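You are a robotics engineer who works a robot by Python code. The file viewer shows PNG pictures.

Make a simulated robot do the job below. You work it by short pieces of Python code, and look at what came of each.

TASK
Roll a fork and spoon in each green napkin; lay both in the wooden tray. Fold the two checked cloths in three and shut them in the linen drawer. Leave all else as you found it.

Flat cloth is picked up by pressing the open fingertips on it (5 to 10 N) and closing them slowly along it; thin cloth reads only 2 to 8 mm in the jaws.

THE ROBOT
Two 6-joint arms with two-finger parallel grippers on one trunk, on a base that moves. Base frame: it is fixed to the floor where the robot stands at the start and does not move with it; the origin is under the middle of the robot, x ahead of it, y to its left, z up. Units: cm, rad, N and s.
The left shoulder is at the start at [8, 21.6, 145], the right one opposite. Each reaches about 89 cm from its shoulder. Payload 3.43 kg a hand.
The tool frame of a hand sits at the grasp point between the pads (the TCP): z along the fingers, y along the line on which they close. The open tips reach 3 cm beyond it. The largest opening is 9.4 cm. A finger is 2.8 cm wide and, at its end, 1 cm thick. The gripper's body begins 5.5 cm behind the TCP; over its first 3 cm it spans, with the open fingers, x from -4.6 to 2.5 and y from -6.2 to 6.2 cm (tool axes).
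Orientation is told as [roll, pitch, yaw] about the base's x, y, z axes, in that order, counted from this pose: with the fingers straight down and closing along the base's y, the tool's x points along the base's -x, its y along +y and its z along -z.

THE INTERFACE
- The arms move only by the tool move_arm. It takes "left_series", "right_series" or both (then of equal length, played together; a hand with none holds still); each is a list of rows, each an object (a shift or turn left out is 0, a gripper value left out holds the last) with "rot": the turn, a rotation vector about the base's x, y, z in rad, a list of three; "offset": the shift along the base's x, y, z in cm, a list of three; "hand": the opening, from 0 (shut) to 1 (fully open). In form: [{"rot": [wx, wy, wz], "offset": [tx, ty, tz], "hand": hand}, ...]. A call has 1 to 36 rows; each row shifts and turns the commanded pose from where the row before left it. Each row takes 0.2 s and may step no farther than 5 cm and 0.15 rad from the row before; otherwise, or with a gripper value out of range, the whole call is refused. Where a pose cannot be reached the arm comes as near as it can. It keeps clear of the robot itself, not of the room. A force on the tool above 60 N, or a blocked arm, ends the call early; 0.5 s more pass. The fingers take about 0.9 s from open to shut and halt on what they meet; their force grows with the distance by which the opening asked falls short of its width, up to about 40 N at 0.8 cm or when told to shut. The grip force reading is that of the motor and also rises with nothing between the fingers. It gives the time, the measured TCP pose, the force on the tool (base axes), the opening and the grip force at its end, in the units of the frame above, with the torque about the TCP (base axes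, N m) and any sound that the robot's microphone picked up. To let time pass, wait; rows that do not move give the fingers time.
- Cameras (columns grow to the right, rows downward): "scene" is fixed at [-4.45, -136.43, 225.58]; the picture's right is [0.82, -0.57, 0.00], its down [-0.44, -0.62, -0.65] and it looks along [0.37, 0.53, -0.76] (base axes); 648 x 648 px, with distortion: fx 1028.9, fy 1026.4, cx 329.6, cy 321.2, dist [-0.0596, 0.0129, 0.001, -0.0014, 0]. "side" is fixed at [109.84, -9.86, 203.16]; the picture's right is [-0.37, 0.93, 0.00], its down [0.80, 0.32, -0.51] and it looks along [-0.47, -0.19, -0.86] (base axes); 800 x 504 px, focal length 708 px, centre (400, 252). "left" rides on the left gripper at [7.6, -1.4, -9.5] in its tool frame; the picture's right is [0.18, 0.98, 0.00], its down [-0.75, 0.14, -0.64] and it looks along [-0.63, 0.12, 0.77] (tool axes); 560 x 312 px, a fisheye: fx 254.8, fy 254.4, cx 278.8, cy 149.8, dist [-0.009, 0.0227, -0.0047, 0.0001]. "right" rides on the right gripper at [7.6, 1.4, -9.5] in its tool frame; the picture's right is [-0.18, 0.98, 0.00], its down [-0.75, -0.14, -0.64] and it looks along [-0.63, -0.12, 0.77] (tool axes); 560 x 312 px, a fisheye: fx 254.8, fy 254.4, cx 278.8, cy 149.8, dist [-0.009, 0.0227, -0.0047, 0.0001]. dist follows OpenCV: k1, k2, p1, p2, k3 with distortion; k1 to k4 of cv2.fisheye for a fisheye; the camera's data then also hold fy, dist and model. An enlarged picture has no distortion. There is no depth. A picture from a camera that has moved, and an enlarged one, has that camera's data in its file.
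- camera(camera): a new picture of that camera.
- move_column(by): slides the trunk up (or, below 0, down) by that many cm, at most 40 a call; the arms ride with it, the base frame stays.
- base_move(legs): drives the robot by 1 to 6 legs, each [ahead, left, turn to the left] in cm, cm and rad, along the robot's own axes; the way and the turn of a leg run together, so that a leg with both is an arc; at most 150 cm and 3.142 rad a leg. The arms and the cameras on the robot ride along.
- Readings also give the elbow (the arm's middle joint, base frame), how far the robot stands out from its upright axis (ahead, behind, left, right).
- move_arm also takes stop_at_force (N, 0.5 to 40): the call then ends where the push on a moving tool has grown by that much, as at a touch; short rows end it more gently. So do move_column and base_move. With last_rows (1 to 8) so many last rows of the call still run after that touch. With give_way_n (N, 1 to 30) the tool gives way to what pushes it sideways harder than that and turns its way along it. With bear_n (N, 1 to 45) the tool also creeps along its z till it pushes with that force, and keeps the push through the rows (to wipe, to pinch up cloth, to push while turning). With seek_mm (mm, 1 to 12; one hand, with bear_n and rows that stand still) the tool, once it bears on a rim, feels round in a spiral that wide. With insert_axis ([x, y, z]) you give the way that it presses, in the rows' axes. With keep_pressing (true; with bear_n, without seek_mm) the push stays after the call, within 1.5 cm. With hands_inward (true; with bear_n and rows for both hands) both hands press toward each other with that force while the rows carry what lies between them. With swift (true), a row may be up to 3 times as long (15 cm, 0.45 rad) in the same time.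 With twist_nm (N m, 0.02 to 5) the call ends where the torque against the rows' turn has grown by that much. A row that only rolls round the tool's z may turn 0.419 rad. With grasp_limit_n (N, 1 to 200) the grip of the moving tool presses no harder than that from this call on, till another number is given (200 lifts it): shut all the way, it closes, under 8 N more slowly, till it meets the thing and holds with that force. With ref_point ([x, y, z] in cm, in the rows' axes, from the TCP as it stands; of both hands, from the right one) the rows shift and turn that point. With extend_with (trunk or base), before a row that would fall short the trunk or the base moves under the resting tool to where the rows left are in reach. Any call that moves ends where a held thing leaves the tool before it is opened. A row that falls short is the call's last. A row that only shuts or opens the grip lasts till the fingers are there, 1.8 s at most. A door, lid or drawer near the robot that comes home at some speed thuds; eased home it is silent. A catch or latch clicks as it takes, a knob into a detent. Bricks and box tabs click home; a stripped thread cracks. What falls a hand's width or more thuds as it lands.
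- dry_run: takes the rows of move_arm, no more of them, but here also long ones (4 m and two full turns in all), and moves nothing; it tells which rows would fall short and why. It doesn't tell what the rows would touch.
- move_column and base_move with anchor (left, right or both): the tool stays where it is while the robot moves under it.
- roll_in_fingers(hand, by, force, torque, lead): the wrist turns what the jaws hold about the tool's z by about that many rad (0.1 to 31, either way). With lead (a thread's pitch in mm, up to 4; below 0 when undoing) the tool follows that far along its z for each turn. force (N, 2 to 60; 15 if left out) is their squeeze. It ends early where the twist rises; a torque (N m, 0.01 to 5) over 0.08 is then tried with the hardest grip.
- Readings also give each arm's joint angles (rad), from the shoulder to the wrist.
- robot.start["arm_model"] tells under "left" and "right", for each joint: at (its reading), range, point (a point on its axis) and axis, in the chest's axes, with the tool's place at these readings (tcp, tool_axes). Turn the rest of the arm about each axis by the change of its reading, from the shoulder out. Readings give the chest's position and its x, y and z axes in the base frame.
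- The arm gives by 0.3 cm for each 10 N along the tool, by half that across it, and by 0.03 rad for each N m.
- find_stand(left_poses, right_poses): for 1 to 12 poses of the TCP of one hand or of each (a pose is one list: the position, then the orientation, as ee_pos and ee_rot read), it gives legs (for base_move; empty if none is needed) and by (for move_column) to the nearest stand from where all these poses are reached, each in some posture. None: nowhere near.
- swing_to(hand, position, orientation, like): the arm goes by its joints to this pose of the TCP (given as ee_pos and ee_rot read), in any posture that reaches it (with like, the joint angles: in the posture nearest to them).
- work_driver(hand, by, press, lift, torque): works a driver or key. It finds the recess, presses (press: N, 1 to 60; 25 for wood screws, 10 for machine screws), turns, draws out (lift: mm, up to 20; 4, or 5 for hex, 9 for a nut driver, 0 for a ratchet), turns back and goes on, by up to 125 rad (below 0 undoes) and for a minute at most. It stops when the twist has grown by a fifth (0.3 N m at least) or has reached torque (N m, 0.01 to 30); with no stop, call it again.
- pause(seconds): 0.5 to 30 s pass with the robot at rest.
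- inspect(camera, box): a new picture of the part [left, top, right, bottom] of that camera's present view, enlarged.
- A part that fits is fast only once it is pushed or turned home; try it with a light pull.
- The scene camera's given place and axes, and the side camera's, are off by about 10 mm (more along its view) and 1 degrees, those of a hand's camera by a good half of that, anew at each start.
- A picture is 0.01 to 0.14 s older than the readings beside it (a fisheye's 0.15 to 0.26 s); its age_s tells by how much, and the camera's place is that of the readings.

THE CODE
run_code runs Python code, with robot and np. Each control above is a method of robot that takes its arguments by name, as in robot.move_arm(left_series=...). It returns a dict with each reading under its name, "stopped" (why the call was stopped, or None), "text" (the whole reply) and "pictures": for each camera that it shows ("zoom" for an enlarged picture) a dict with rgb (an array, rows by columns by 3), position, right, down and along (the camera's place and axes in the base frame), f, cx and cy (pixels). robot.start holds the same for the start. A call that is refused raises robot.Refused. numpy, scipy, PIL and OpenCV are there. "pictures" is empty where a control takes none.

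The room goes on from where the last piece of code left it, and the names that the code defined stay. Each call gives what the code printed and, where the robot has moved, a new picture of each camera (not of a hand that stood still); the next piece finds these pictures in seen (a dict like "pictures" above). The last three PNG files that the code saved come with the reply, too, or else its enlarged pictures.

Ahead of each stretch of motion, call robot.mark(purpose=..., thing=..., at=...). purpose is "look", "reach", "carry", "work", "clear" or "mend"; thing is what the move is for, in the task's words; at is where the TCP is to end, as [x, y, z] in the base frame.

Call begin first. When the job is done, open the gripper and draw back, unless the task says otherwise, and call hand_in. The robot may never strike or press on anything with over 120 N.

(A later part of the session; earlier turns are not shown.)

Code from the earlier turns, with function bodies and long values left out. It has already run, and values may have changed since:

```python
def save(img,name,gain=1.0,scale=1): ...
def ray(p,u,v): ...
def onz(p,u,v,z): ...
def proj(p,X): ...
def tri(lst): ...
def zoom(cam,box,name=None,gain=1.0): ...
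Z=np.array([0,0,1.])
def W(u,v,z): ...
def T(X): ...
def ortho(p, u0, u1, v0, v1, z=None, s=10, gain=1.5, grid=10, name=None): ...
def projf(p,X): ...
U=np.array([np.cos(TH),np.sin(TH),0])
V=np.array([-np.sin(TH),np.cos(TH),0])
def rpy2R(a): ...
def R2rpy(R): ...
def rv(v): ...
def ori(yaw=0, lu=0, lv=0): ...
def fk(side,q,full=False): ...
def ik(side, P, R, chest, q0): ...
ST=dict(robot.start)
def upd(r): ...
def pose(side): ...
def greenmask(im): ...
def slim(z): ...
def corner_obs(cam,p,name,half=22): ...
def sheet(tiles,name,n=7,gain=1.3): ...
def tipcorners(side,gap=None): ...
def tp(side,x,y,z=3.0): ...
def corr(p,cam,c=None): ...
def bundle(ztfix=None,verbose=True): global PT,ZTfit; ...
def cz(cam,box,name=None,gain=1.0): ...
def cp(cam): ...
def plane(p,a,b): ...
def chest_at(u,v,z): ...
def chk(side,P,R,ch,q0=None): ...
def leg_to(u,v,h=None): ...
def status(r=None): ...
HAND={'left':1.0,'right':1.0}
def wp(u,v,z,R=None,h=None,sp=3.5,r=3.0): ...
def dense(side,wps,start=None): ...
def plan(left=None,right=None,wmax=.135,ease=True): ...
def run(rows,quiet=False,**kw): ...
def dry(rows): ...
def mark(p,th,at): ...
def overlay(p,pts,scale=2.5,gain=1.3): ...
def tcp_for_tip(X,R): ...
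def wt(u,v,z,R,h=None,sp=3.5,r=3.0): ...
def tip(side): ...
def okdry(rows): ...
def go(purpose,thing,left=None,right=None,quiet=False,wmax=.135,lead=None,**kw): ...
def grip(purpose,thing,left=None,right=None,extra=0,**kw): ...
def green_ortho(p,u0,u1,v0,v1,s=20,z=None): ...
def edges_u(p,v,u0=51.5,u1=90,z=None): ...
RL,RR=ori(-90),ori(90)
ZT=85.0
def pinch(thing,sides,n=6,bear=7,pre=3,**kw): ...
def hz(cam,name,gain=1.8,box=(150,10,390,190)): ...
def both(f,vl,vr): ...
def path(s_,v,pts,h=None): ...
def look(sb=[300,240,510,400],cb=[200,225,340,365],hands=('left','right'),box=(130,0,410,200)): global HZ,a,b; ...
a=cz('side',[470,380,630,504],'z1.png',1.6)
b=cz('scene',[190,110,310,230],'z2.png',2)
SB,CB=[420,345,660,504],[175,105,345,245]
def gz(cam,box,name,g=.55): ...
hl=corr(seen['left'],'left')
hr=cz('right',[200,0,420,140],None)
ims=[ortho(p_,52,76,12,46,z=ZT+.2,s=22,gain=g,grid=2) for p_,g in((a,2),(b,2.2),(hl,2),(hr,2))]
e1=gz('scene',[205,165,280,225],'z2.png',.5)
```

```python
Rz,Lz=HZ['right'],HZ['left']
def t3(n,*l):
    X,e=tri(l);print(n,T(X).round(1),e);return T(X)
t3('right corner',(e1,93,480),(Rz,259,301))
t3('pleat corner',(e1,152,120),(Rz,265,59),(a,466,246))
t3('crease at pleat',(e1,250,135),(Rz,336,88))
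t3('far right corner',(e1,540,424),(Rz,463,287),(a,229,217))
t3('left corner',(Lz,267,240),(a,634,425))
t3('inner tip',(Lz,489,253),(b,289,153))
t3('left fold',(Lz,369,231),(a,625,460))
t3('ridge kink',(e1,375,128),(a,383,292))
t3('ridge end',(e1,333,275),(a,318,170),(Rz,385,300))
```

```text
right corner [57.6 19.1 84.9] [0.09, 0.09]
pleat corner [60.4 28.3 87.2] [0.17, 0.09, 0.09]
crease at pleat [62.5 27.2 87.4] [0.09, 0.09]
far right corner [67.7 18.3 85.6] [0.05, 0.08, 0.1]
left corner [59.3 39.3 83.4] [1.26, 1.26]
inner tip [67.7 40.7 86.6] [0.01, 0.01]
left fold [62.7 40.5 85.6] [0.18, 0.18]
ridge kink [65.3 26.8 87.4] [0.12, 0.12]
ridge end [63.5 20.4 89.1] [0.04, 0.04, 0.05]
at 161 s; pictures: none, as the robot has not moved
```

```python
r=go('mend','green napkin',left=[wt(60.2,37.2,87.5,RL,.32,sp=2,r=.5),wt(60.2,37.2,85.4,RL,sp=1)],right=[wt(58.9,21,88,RL,.32,sp=2,r=.5),wt(58.9,21,85.4,RL,sp=1)])
look(SB,CB)
```

```text
left uvz [60.19 37.22 88.43] dir [ 0.01  0.   -1.  ] y [1.   0.   0.01] F [ 0.7 -0.3  1.5] gap 2.92 gF 0.1 q [-16. -15. 111.  -0. -96. -74.]
right uvz [58.94 20.96 88.36] dir [-0.  0. -1.] y [ 1.  0. -0.] F [1.  0.9 2.9] gap 3.1 gF 0.0 q [-39.  -7. 104.   0. -97. 129.]
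t 162.7 chest [ 26.8  22.7 145. ] hd -0.406
  | left joints allow a turn about the tool's z of: [1.571, -4.189]
  | right joints allow a turn about the tool's z of: [0.698, -5.236]
at 163 s; pictures: scene, right, left, side, z3.png, z1.png, z2.png
```

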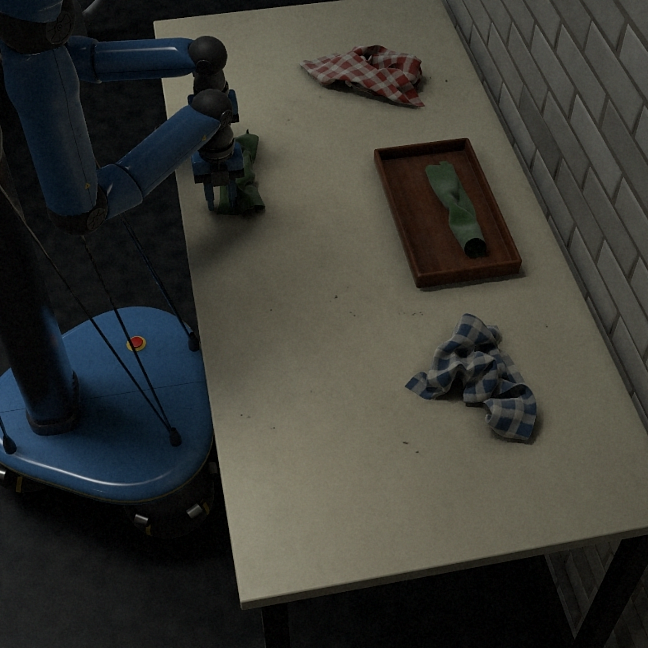

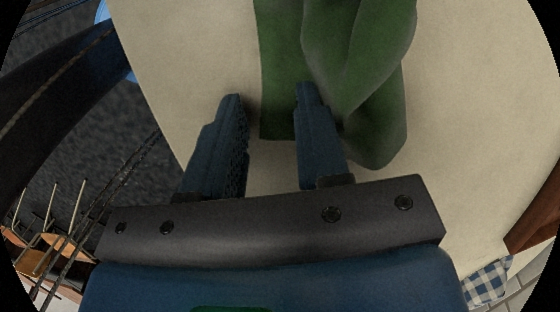

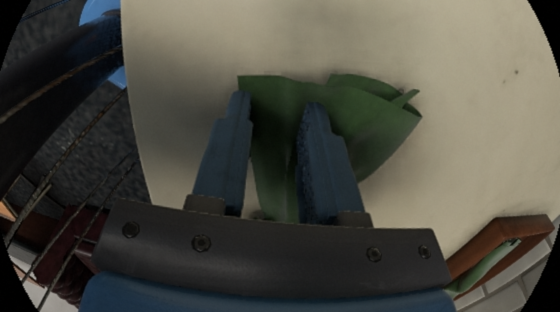

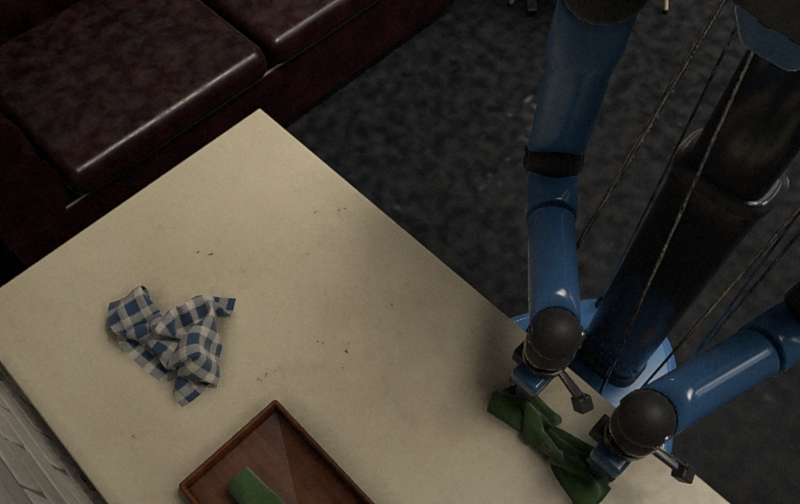

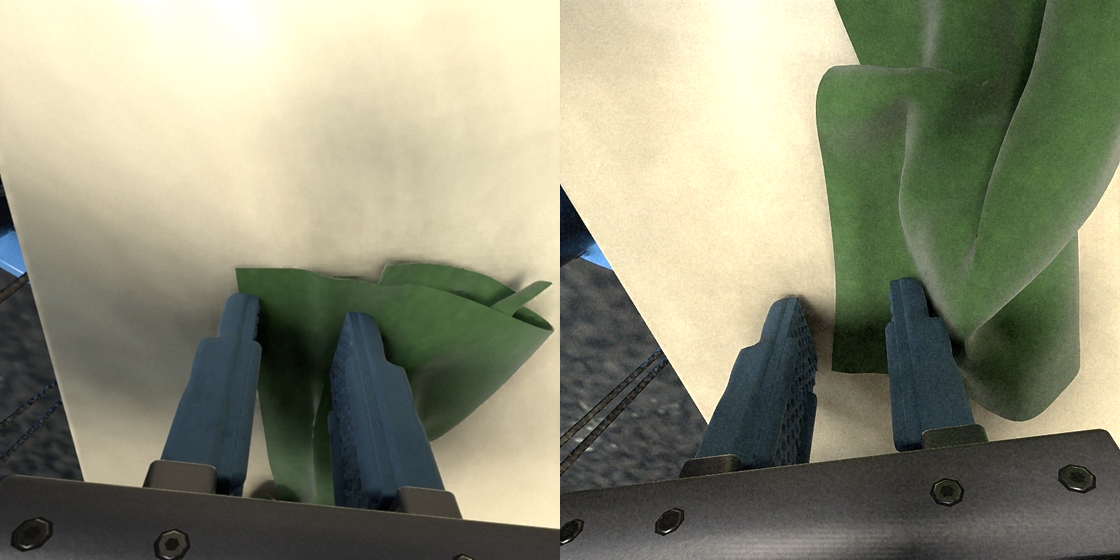

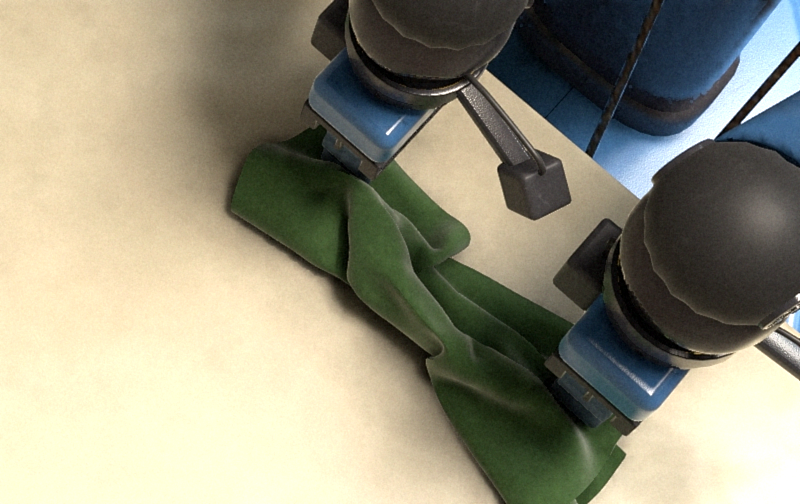

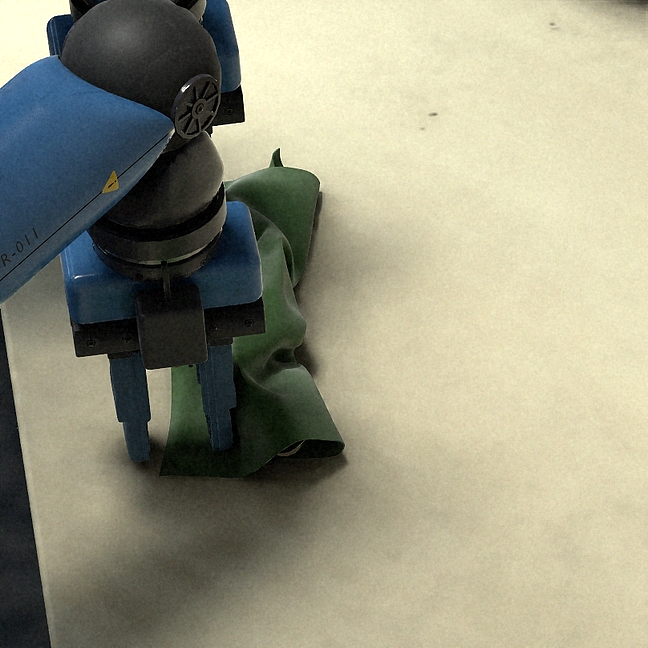

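```python
def pinch(thing,sides,n=6,bear=7,pre=3,purpose='reach',**kw):
    rows={}
    for s_ in sides:
        h=HAND[s_]; rows[s_]=[dict() for _ in range(pre)]+[dict(hand=float(h*(1-(i+1)/n))) for i in range(n)]+[dict() for _ in range(3)]
    mark(purpose,thing,pose(sides[-1])[0])
    return run(rows,bear_n=bear,**kw)
r=pinch('green napkin',['left','right'],n=4,purpose='mend',grasp_limit_n=10)
assert ST['left_finger_gap']>.08 and ST['right_finger_gap']>.08
r=go('mend','green napkin',left=[wt(61,38,89.5,RL,sp=1.5),wt(65.5,39,93.5,ori(-90,-3),sp=1.6),wt(71,39.3,92.5,ori(-90,-8),sp=1.6)],right=[wt(59.8,20,89.5,RL,sp=1.5),wt(65,18.5,93.5,ori(-90,-3),sp=1.6),wt(71,18,92.5,ori(-90,-8),sp=1.6)])
look(SB,CB)
```

```text
left uvz [60.26 37.17 88.15] dir [ 0.01  0.   -1.  ] y [1.   0.   0.01] F [ 1.9 -0.5  6.3] gap 0.23 gF 19.3 q [-16. -15. 111.  -0. -96. -74.]
right uvz [58.93 21.01 88.26] dir [ 0.    0.01 -1.  ] y [1. 0. 0.] F [ 2.6 -1.9  6.6] gap 0.18 gF 20.8 q [-39.  -7. 104.   0. -97. 129.]
t 170.8 chest [ 26.7  22.7 145. ] hd -0.406
  | left_mean force: [1.62, -0.9, 6.5]
  | right_mean force: [2.44, -1.07, 6.68]
  | left joints allow a turn about the tool's z of: [1.571, -4.189]
  | right joints allow a turn about the tool's z of: [0.698, -5.236]
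left uvz [71.5  39.16 95.05] dir [-0.14 -0.01 -0.99] y [ 0.99 -0.   -0.14] F [-0.9 -6.5 -0.3] gap 0.21 gF 19.5 q [  -7.    8.  100.    2. -115.  -83.]
right uvz [71.58 18.16 95.23] dir [-0.14  0.   -0.99] y [ 0.99  0.01 -0.14] F [0.1 6.6 0.9] gap 0.18 gF 21.5 q [ -23.   13.   93.    4. -113.  114.]
t 173.6 chest [ 26.9  22.7 145. ] hd -0.406
  | left joints allow a turn about the tool's z of: [0.0, 0.0]
  | right joints allow a turn about the tool's z of: [0.873, -4.887]
at 174 s; pictures: scene, right, left, side, z3.png, z1.png, z2.png
```

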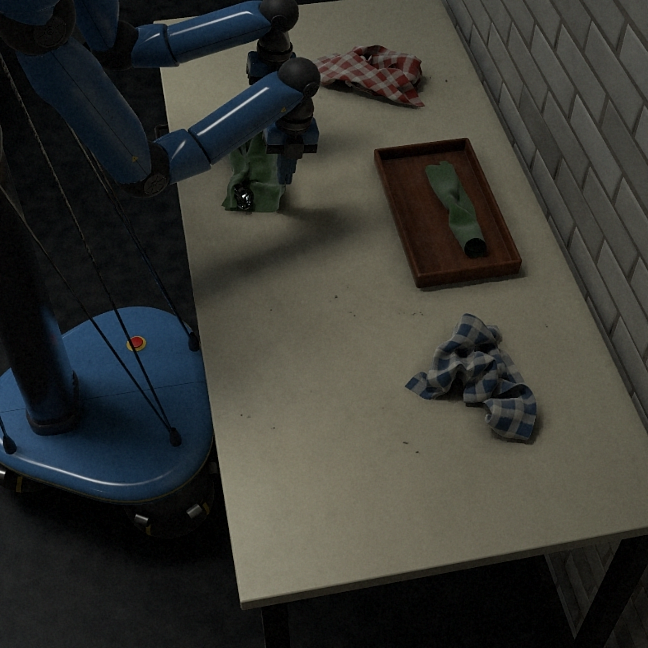

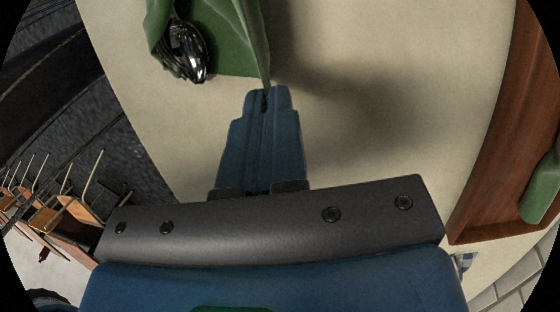

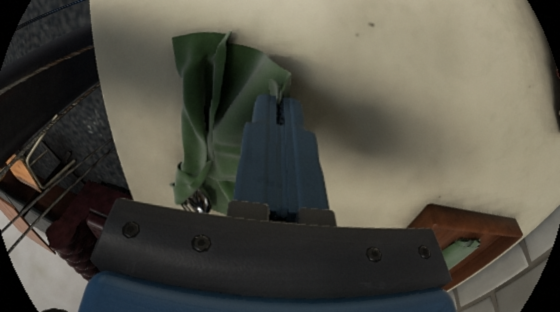

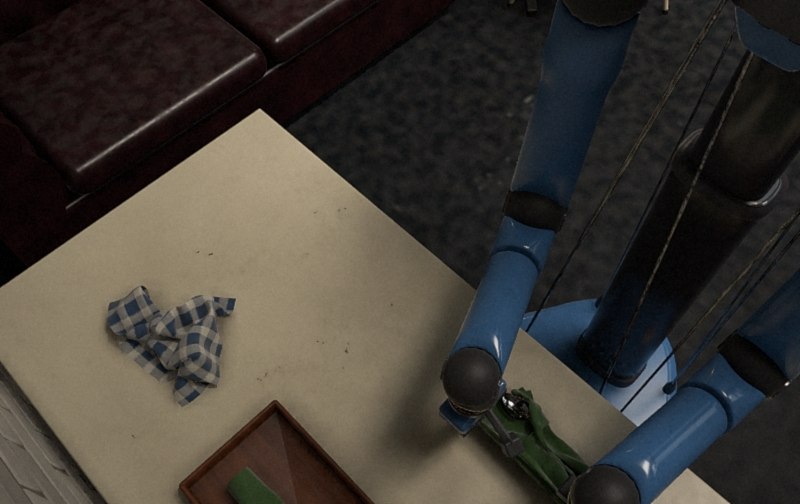

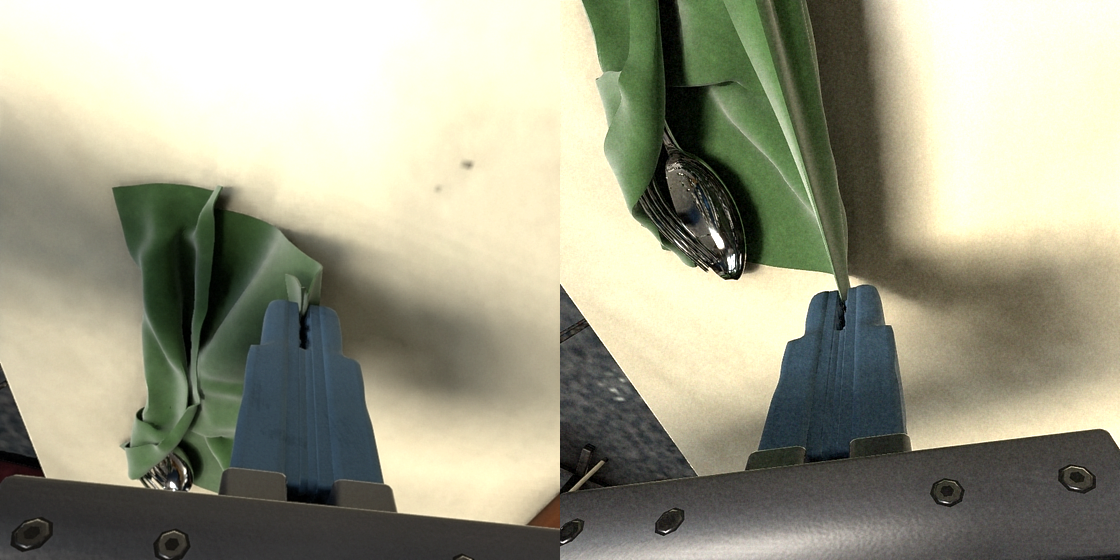

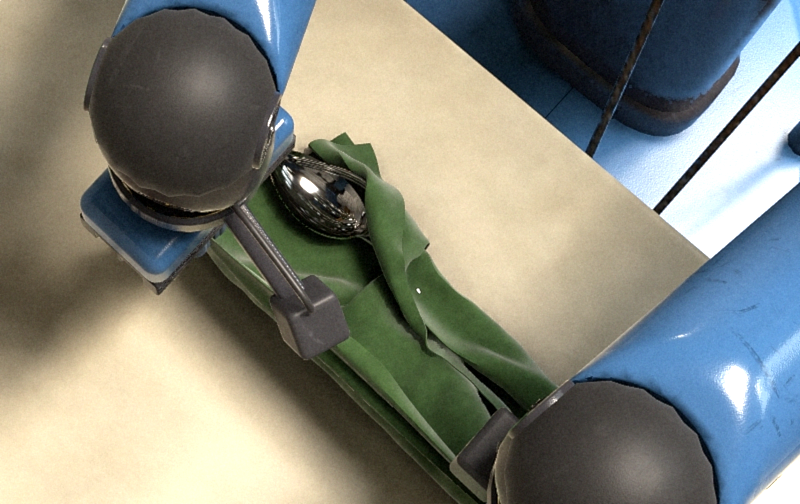

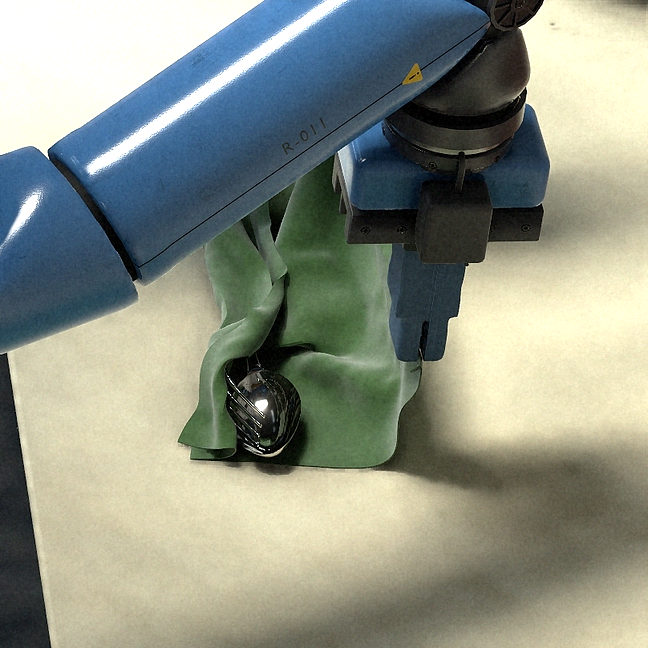

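```python
r=go('mend','green napkin',left=[wt(76,38.9,89,ori(-90,-8),sp=1.6),wt(80.5,38.8,86.2,ori(-90,-8),sp=1.3)],right=[wt(76,18.0,89,ori(-90,-8),sp=1.6),wt(80.5,17.9,86.2,ori(-90,-8),sp=1.3)],quiet=True)
r=grip('mend','green napkin',left=.17,right=.17,quiet=True)
r=go('mend','green napkin',left=[wt(82,38.8,85.7,ori(-90,0),sp=1),wt(84.6,38.8,85.6,ori(-90,3),sp=1,r=1),wt(84,39,90.5,ori(-90,3),.34,sp=2,r=2),wt(74,41,92,RL,sp=3)],
   right=[wt(82,17.9,85.7,ori(-90,0),sp=1),wt(84.6,17.9,85.6,ori(-90,3),sp=1,r=1),wt(84,18,90.5,ori(-90,3),.34,sp=2,r=2),wt(74,17,92,RL,sp=3)])
look(SB,CB,box=(20,0,400,200))
```

```text
left uvz [73.89 41.25 94.84] dir [ 0.01  0.01 -1.  ] y [1.   0.01 0.01] F [ 1.7  0.5 -0.7] gap 3.22 gF 0.0 q [  -5.    6.  101.   -1. -107.  -85.]
right uvz [73.95 16.83 94.84] dir [-0.   -0.02 -1.  ] y [ 1. -0.  0.] F [ 3.9 -0.9  1.3] gap 3.2 gF 0.1 q [ -22.   11.   95.   -1. -107.  112.]
t 180.6 chest [ 26.8  22.7 145. ] hd -0.406
  | left joints allow a turn about the tool's z of: [1.396, -4.363]
  | right joints allow a turn about the tool's z of: [1.047, -4.887]
at 181 s; pictures: scene, right, left, side, z3.png, z1.png, z2.png
```

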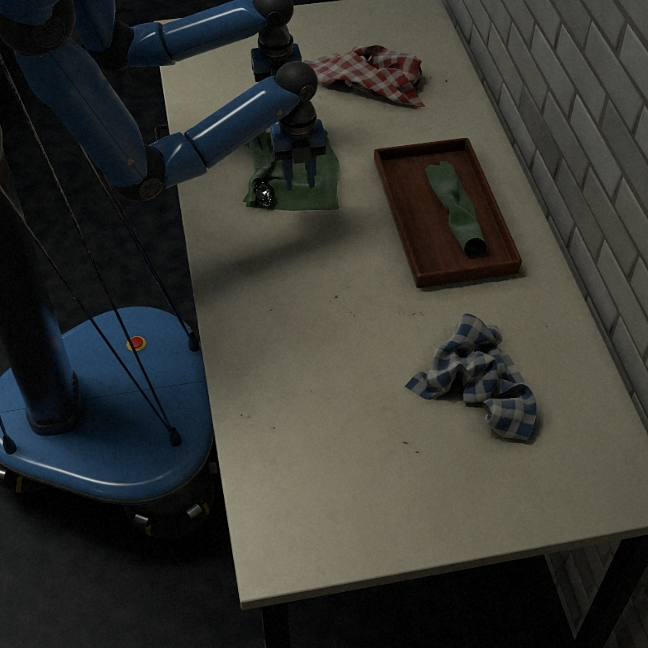

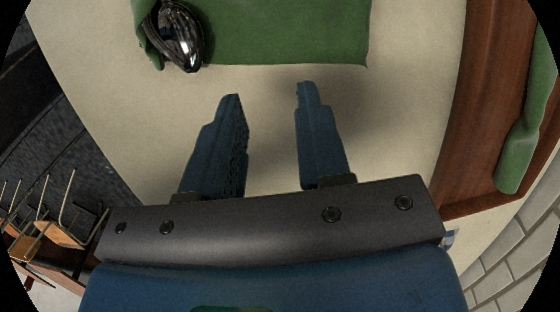

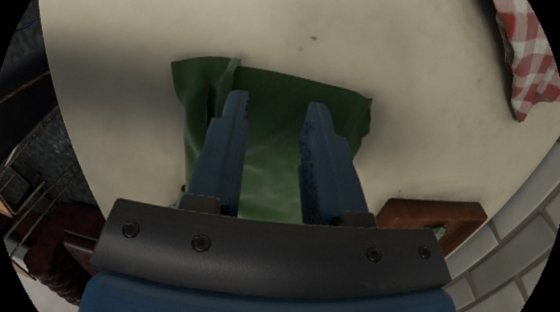

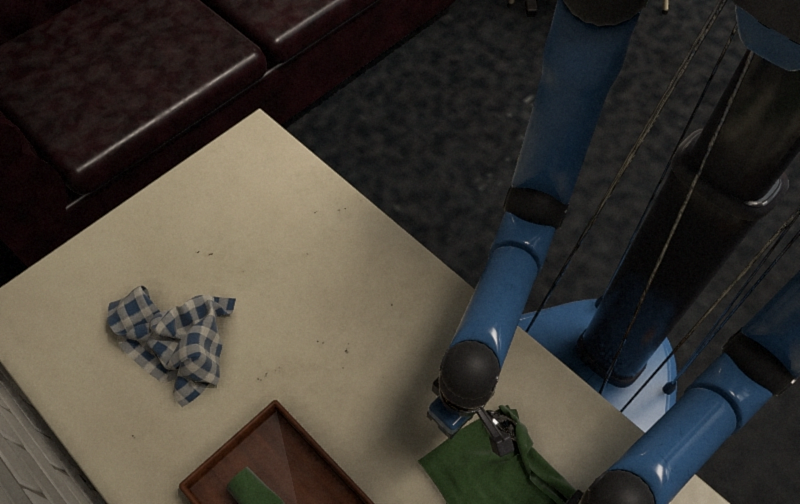

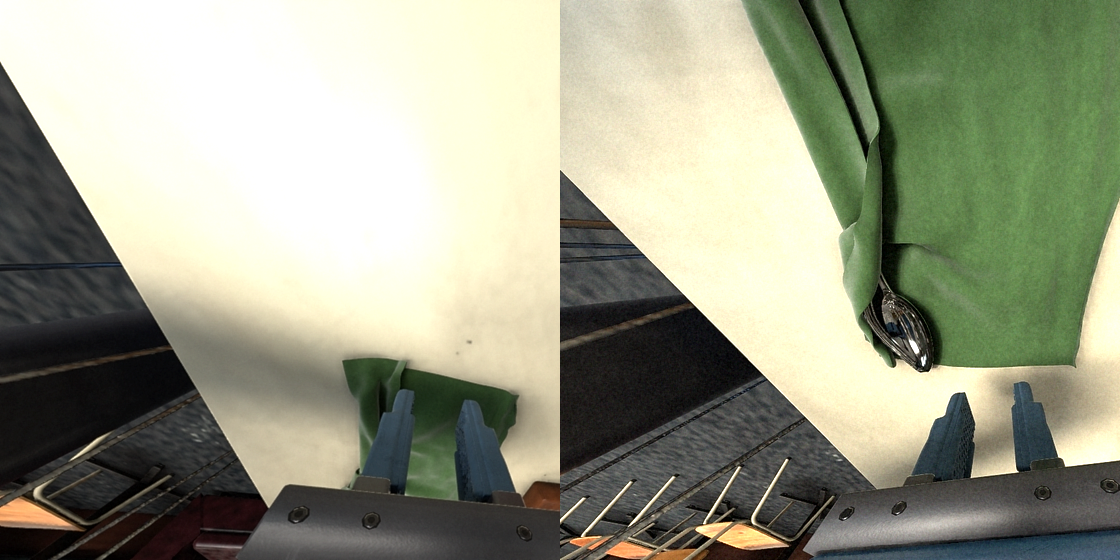

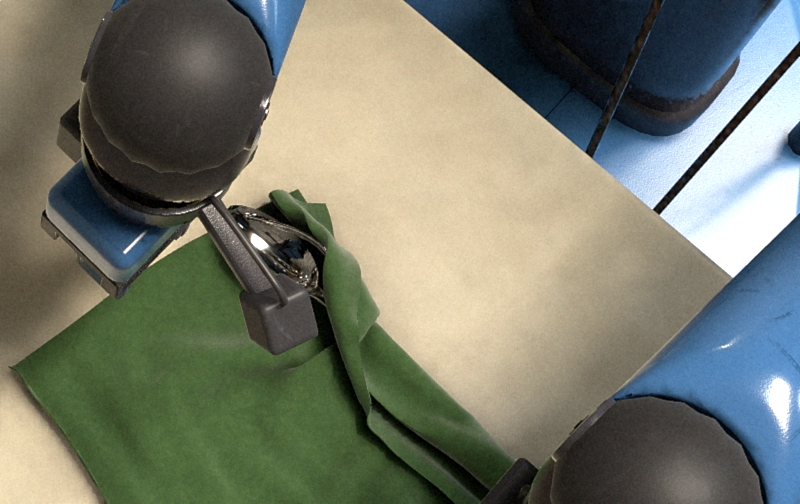

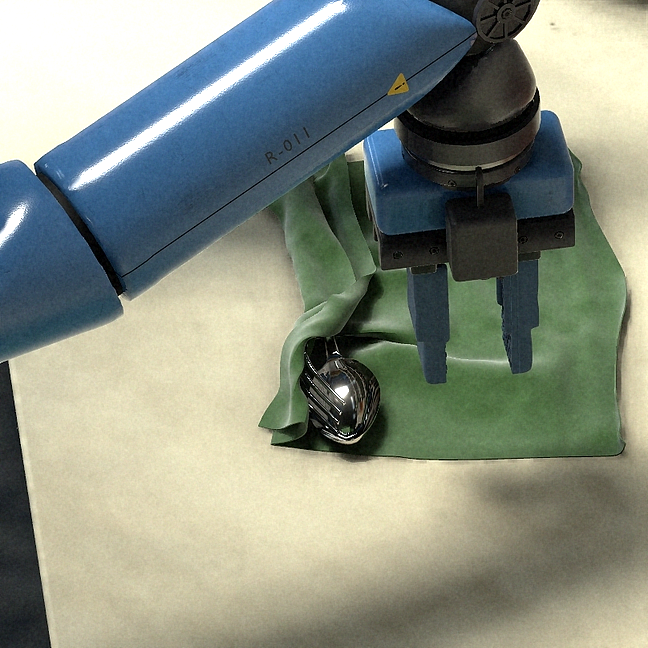

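```python
e1=gz('scene',[235,160,295,220],'z2.png',.5)
e2=gz('right',[120,0,230,85],None,.6) if False else cz('right',[120,0,230,85],None)
e3=cz('left',[160,40,270,150],None)
save(np.hstack([255*(e2['rgb']/255.)**.6,255*(e3['rgb']/255.)**.6]),'z3.png')
ims=[ortho(p_,56,86,12,46,z=ZT+.2,s=22,gain=g,grid=2) for p_,g in((a,2),(b,2.2),(corr(seen['left'],'left'),2),(HZ['right'],2))]
save(np.vstack([np.hstack(ims[:2]),np.hstack(ims[2:])]),'o1.png')
```

```text
at 181 s; pictures: z2.png, z3.png, o1.png
```

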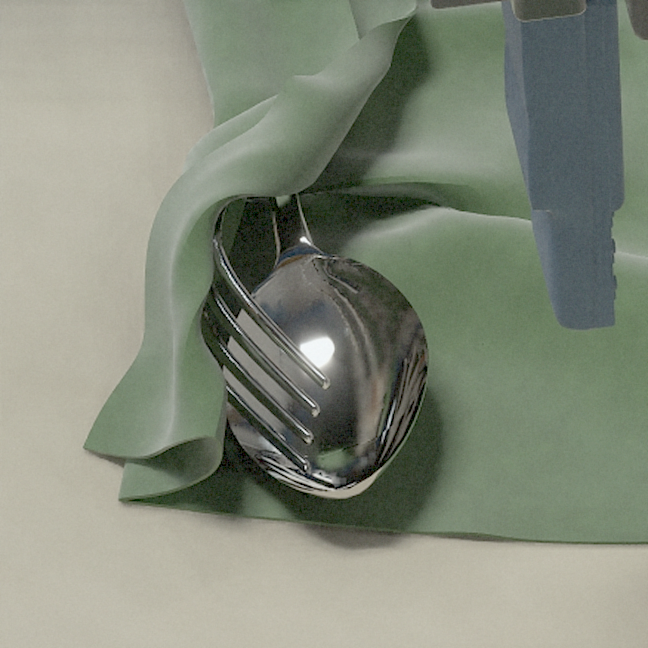

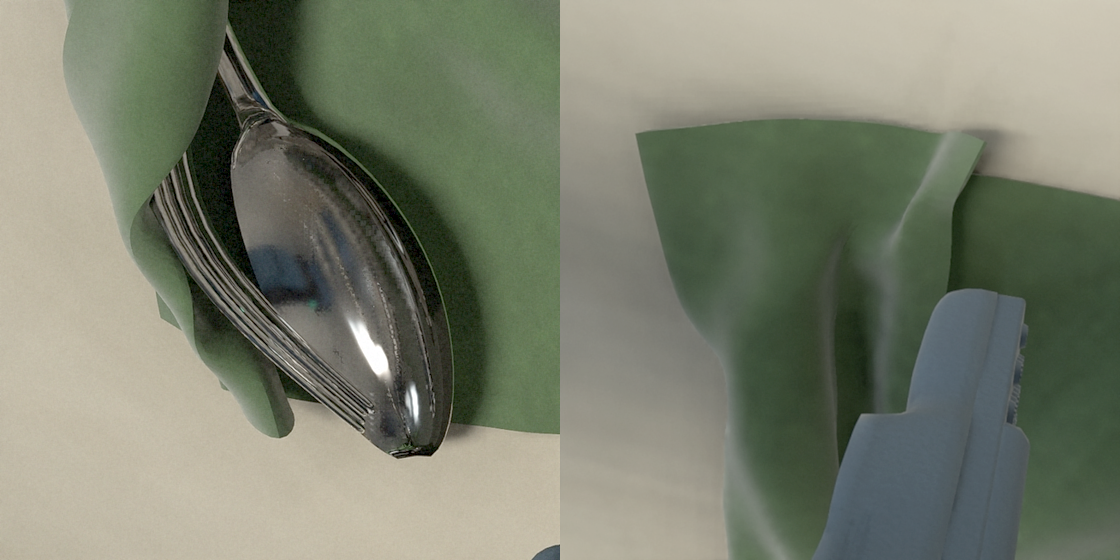

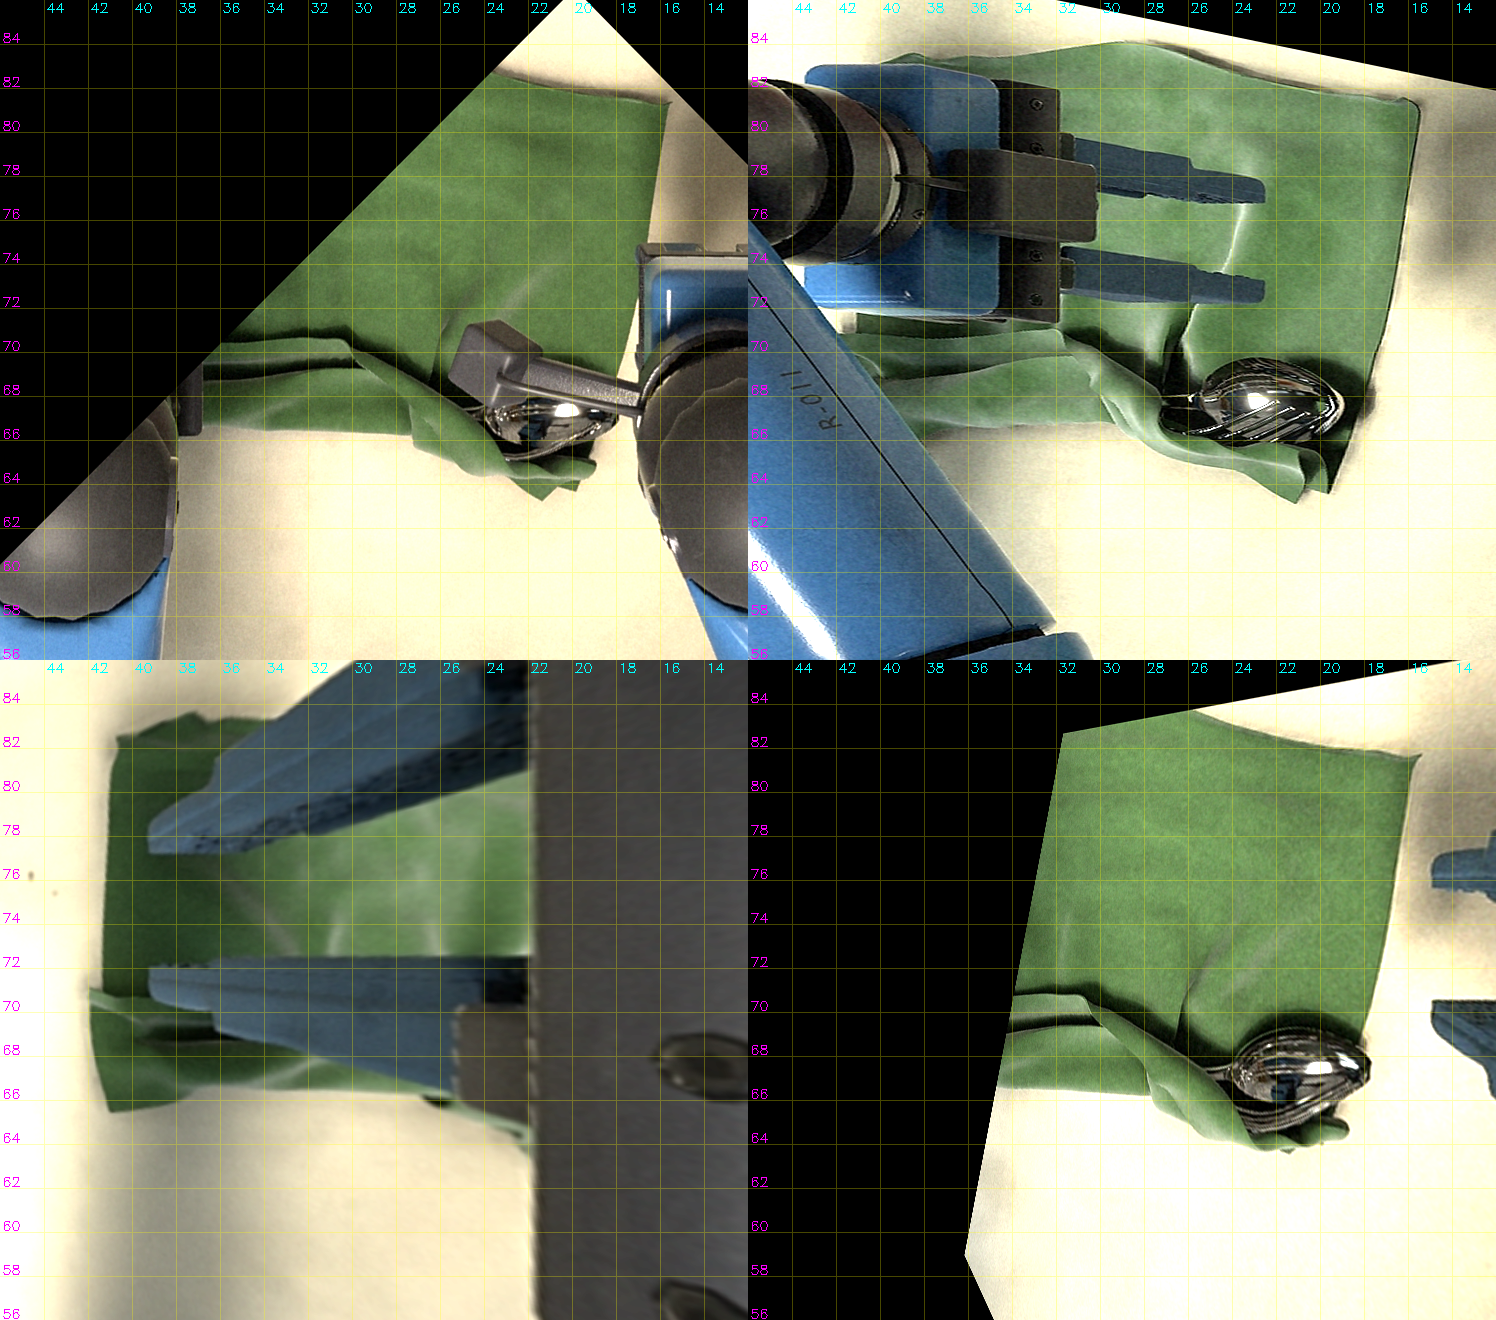

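```python
t3('corner',(e1,84,449),(a,327,205),(e2,160,318))
t3('bottom fold',(e1,120,498),(a,298,191),(e2,222,388))
t3('Z top',(e1,218,445),(a,271,193),(e2,278,437))
t3('spoon tip',(e1,340,494),(e2,415,457))
t3('spoon neck',(e1,297,235),(e2,258,112))
t3('top tine',(e1,326,385),(e2,374,410))
t3('low tine',(e1,305,468),(e2,364,434))
t3('kink',(e1,415,8),(a,372,398),(HZ['right'],318,132))
e4=gz('scene',[225,115,295,165],'z2.png',.5)
for X in[(984-560,143),(950-560,133),(638-560,133),(888-560,250)]:
    print([T(onz(e3,*X,zz)).round(1) for zz in(85.2,86.2)])
```

```text
corner [63.2 21.4 84.8] [0.03, 0.11, 0.14]
bottom fold [63.7 19.8 84.9] [0.08, 0.05, 0.13]
Z top [65.4 19.1 86.7] [0.01, 0.08, 0.07]
spoon tip [67.6 18.  86.1] [0.15, 0.15]
spoon neck [67.8 24.2 86.7] [0.19, 0.19]
top tine [67.7 19.5 87.3] [0.23, 0.23]
low tine [67.  18.7 86.2] [0.03, 0.03]
kink [70.6 29.8 87.2] [0.2, 0.64, 0.51]
[array([71.1, 41.9, 85.2]), array([71.2, 42.2, 86.2])]
[array([70.5, 41.9, 85.2]), array([70.6, 42.3, 86.2])]
[array([65.5, 41. , 85.2]), array([65.9, 41.4, 86.2])]
[array([69.6, 39.7, 85.2]), array([69.8, 40.1, 86.2])]
at 181 s; pictures: z2.png
```

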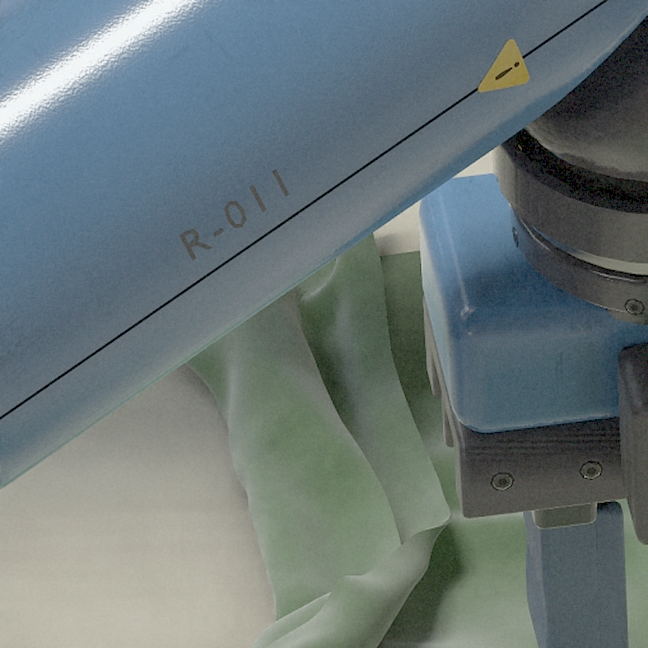

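```python
r=go('mend','green napkin',left=[wt(70.6,40.3,89,RL,.32,sp=2.5,r=1),wt(70.3,40.3,85.5,RL,sp=1.2)],right=[wt(63,21.5,91,RL,0,sp=3,r=2),wt(62.95,22.2,86.2,RL,sp=1.5)])
look(SB,CB)
```

```text
left uvz [70.36 40.36 88.6 ] dir [-0. -0. -1.] y [ 1. -0. -0.] F [0.9 0.7 0.7] gap 2.92 gF 0.0 q [ -6.   0.  97.   0. -97. -84.]
right uvz [62.91 22.18 89.16] dir [-0.    0.01 -1.  ] y [ 1.  0. -0.] F [ 2.6 -0.4  1.6] gap 0.0 gF 9.4 q [-36.  -1.  99.   0. -98. 127.]
t 182.7 chest [ 26.8  22.7 145. ] hd -0.406
  | left joints allow a turn about the tool's z of: [1.396, -4.363]
  | right joints allow a turn about the tool's z of: [0.698, -5.061]
at 183 s; pictures: scene, right, left, side, z3.png, z1.png, z2.png
```

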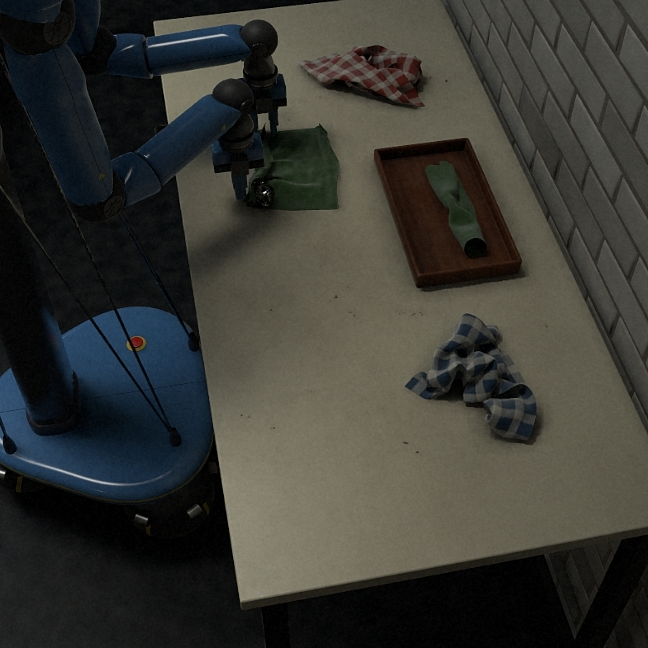

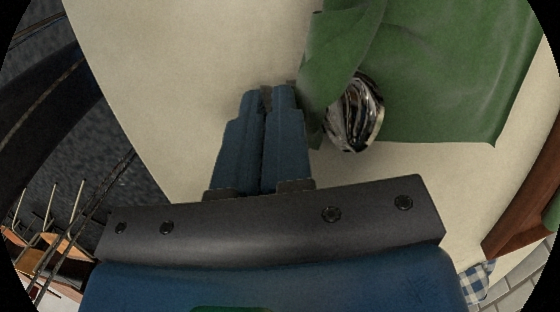

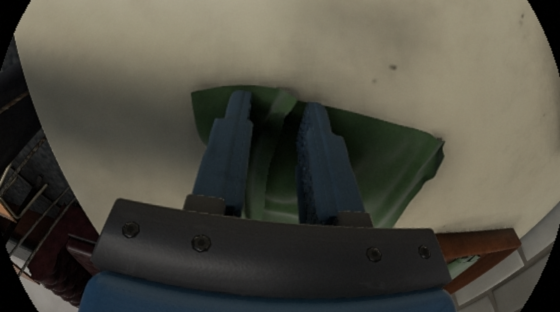

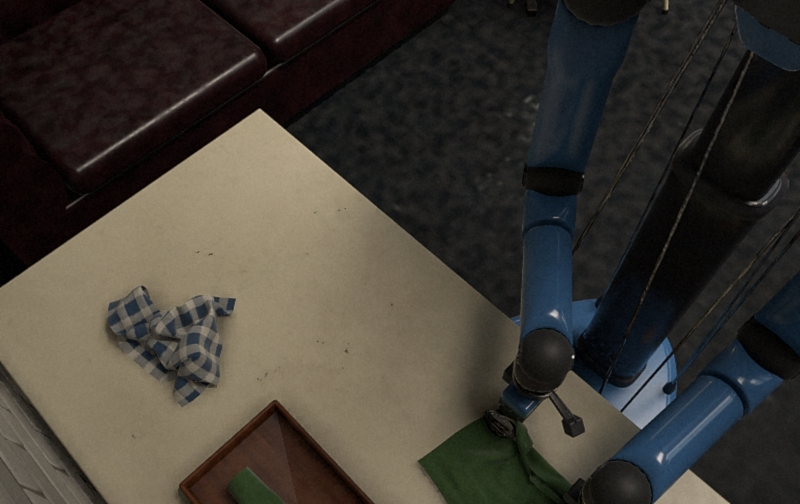

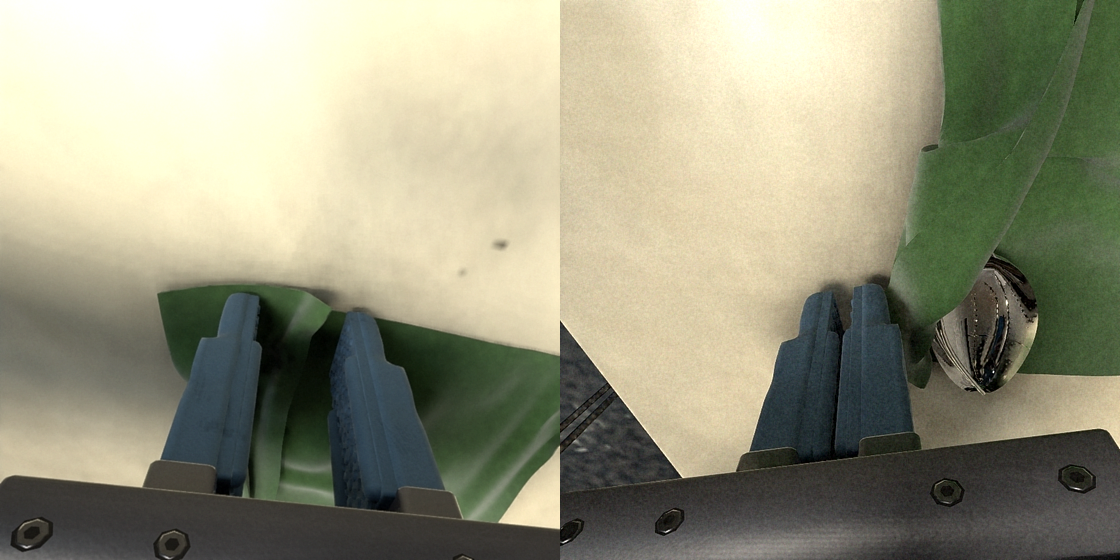

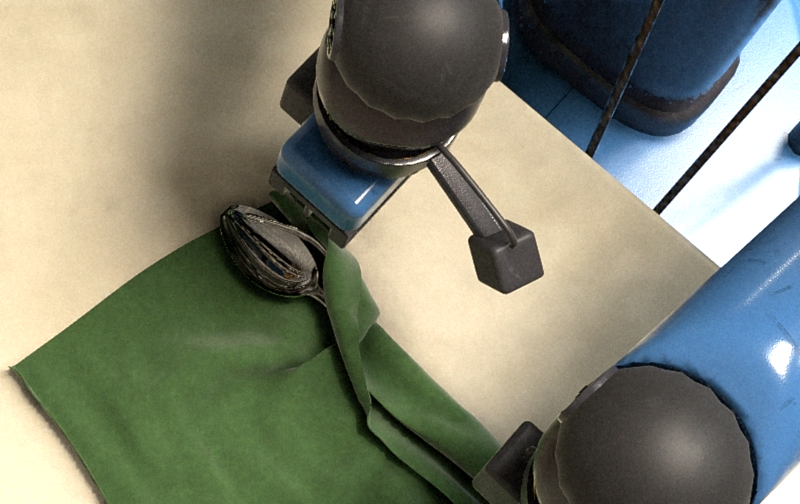

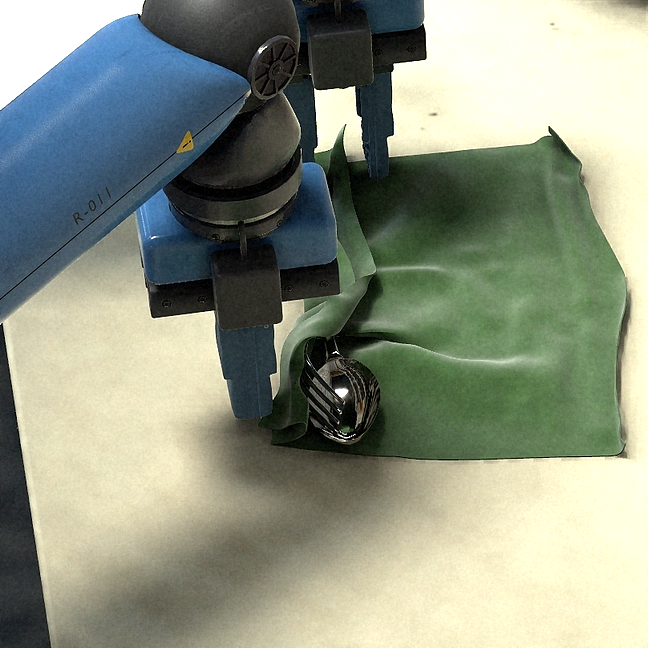

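```python
r=grip('mend','green napkin',left=0,extra=1,quiet=True); print(ST['left_finger_gap'])
mark('mend','green napkin',W(59.2,19.4,88.1))
rows={'right':[dict(offset=(U*.3-Z*.7).tolist())]+[{} for _ in range(4)]+[dict(offset=(U*-.5+V*-.32).tolist()) for _ in range(8)]}
r=run(rows,bear_n=5)
look(SB,CB)
```

```text
0.18
left uvz [70.35 40.33 88.54] dir [-0. -0. -1.] y [ 1. -0. -0.] F [1.  1.1 0. ] gap 0.18 gF 21.4 q [ -6.   0.  97.   0. -97. -84.]
right uvz [59.27 19.67 88.02] dir [ 0.  0. -1.] y [1. 0. 0.] F [5.2 2.1 2.9] gap 0.0 gF 10.6 q [-37.  -8. 105.   0. -96. 127.]
t 188.0 chest [ 26.8  22.7 145. ] hd -0.406
  | right joints allow a turn about the tool's z of: [0.698, -5.236]
at 188 s; pictures: scene, right, left, side, z3.png, z1.png, z2.png
```

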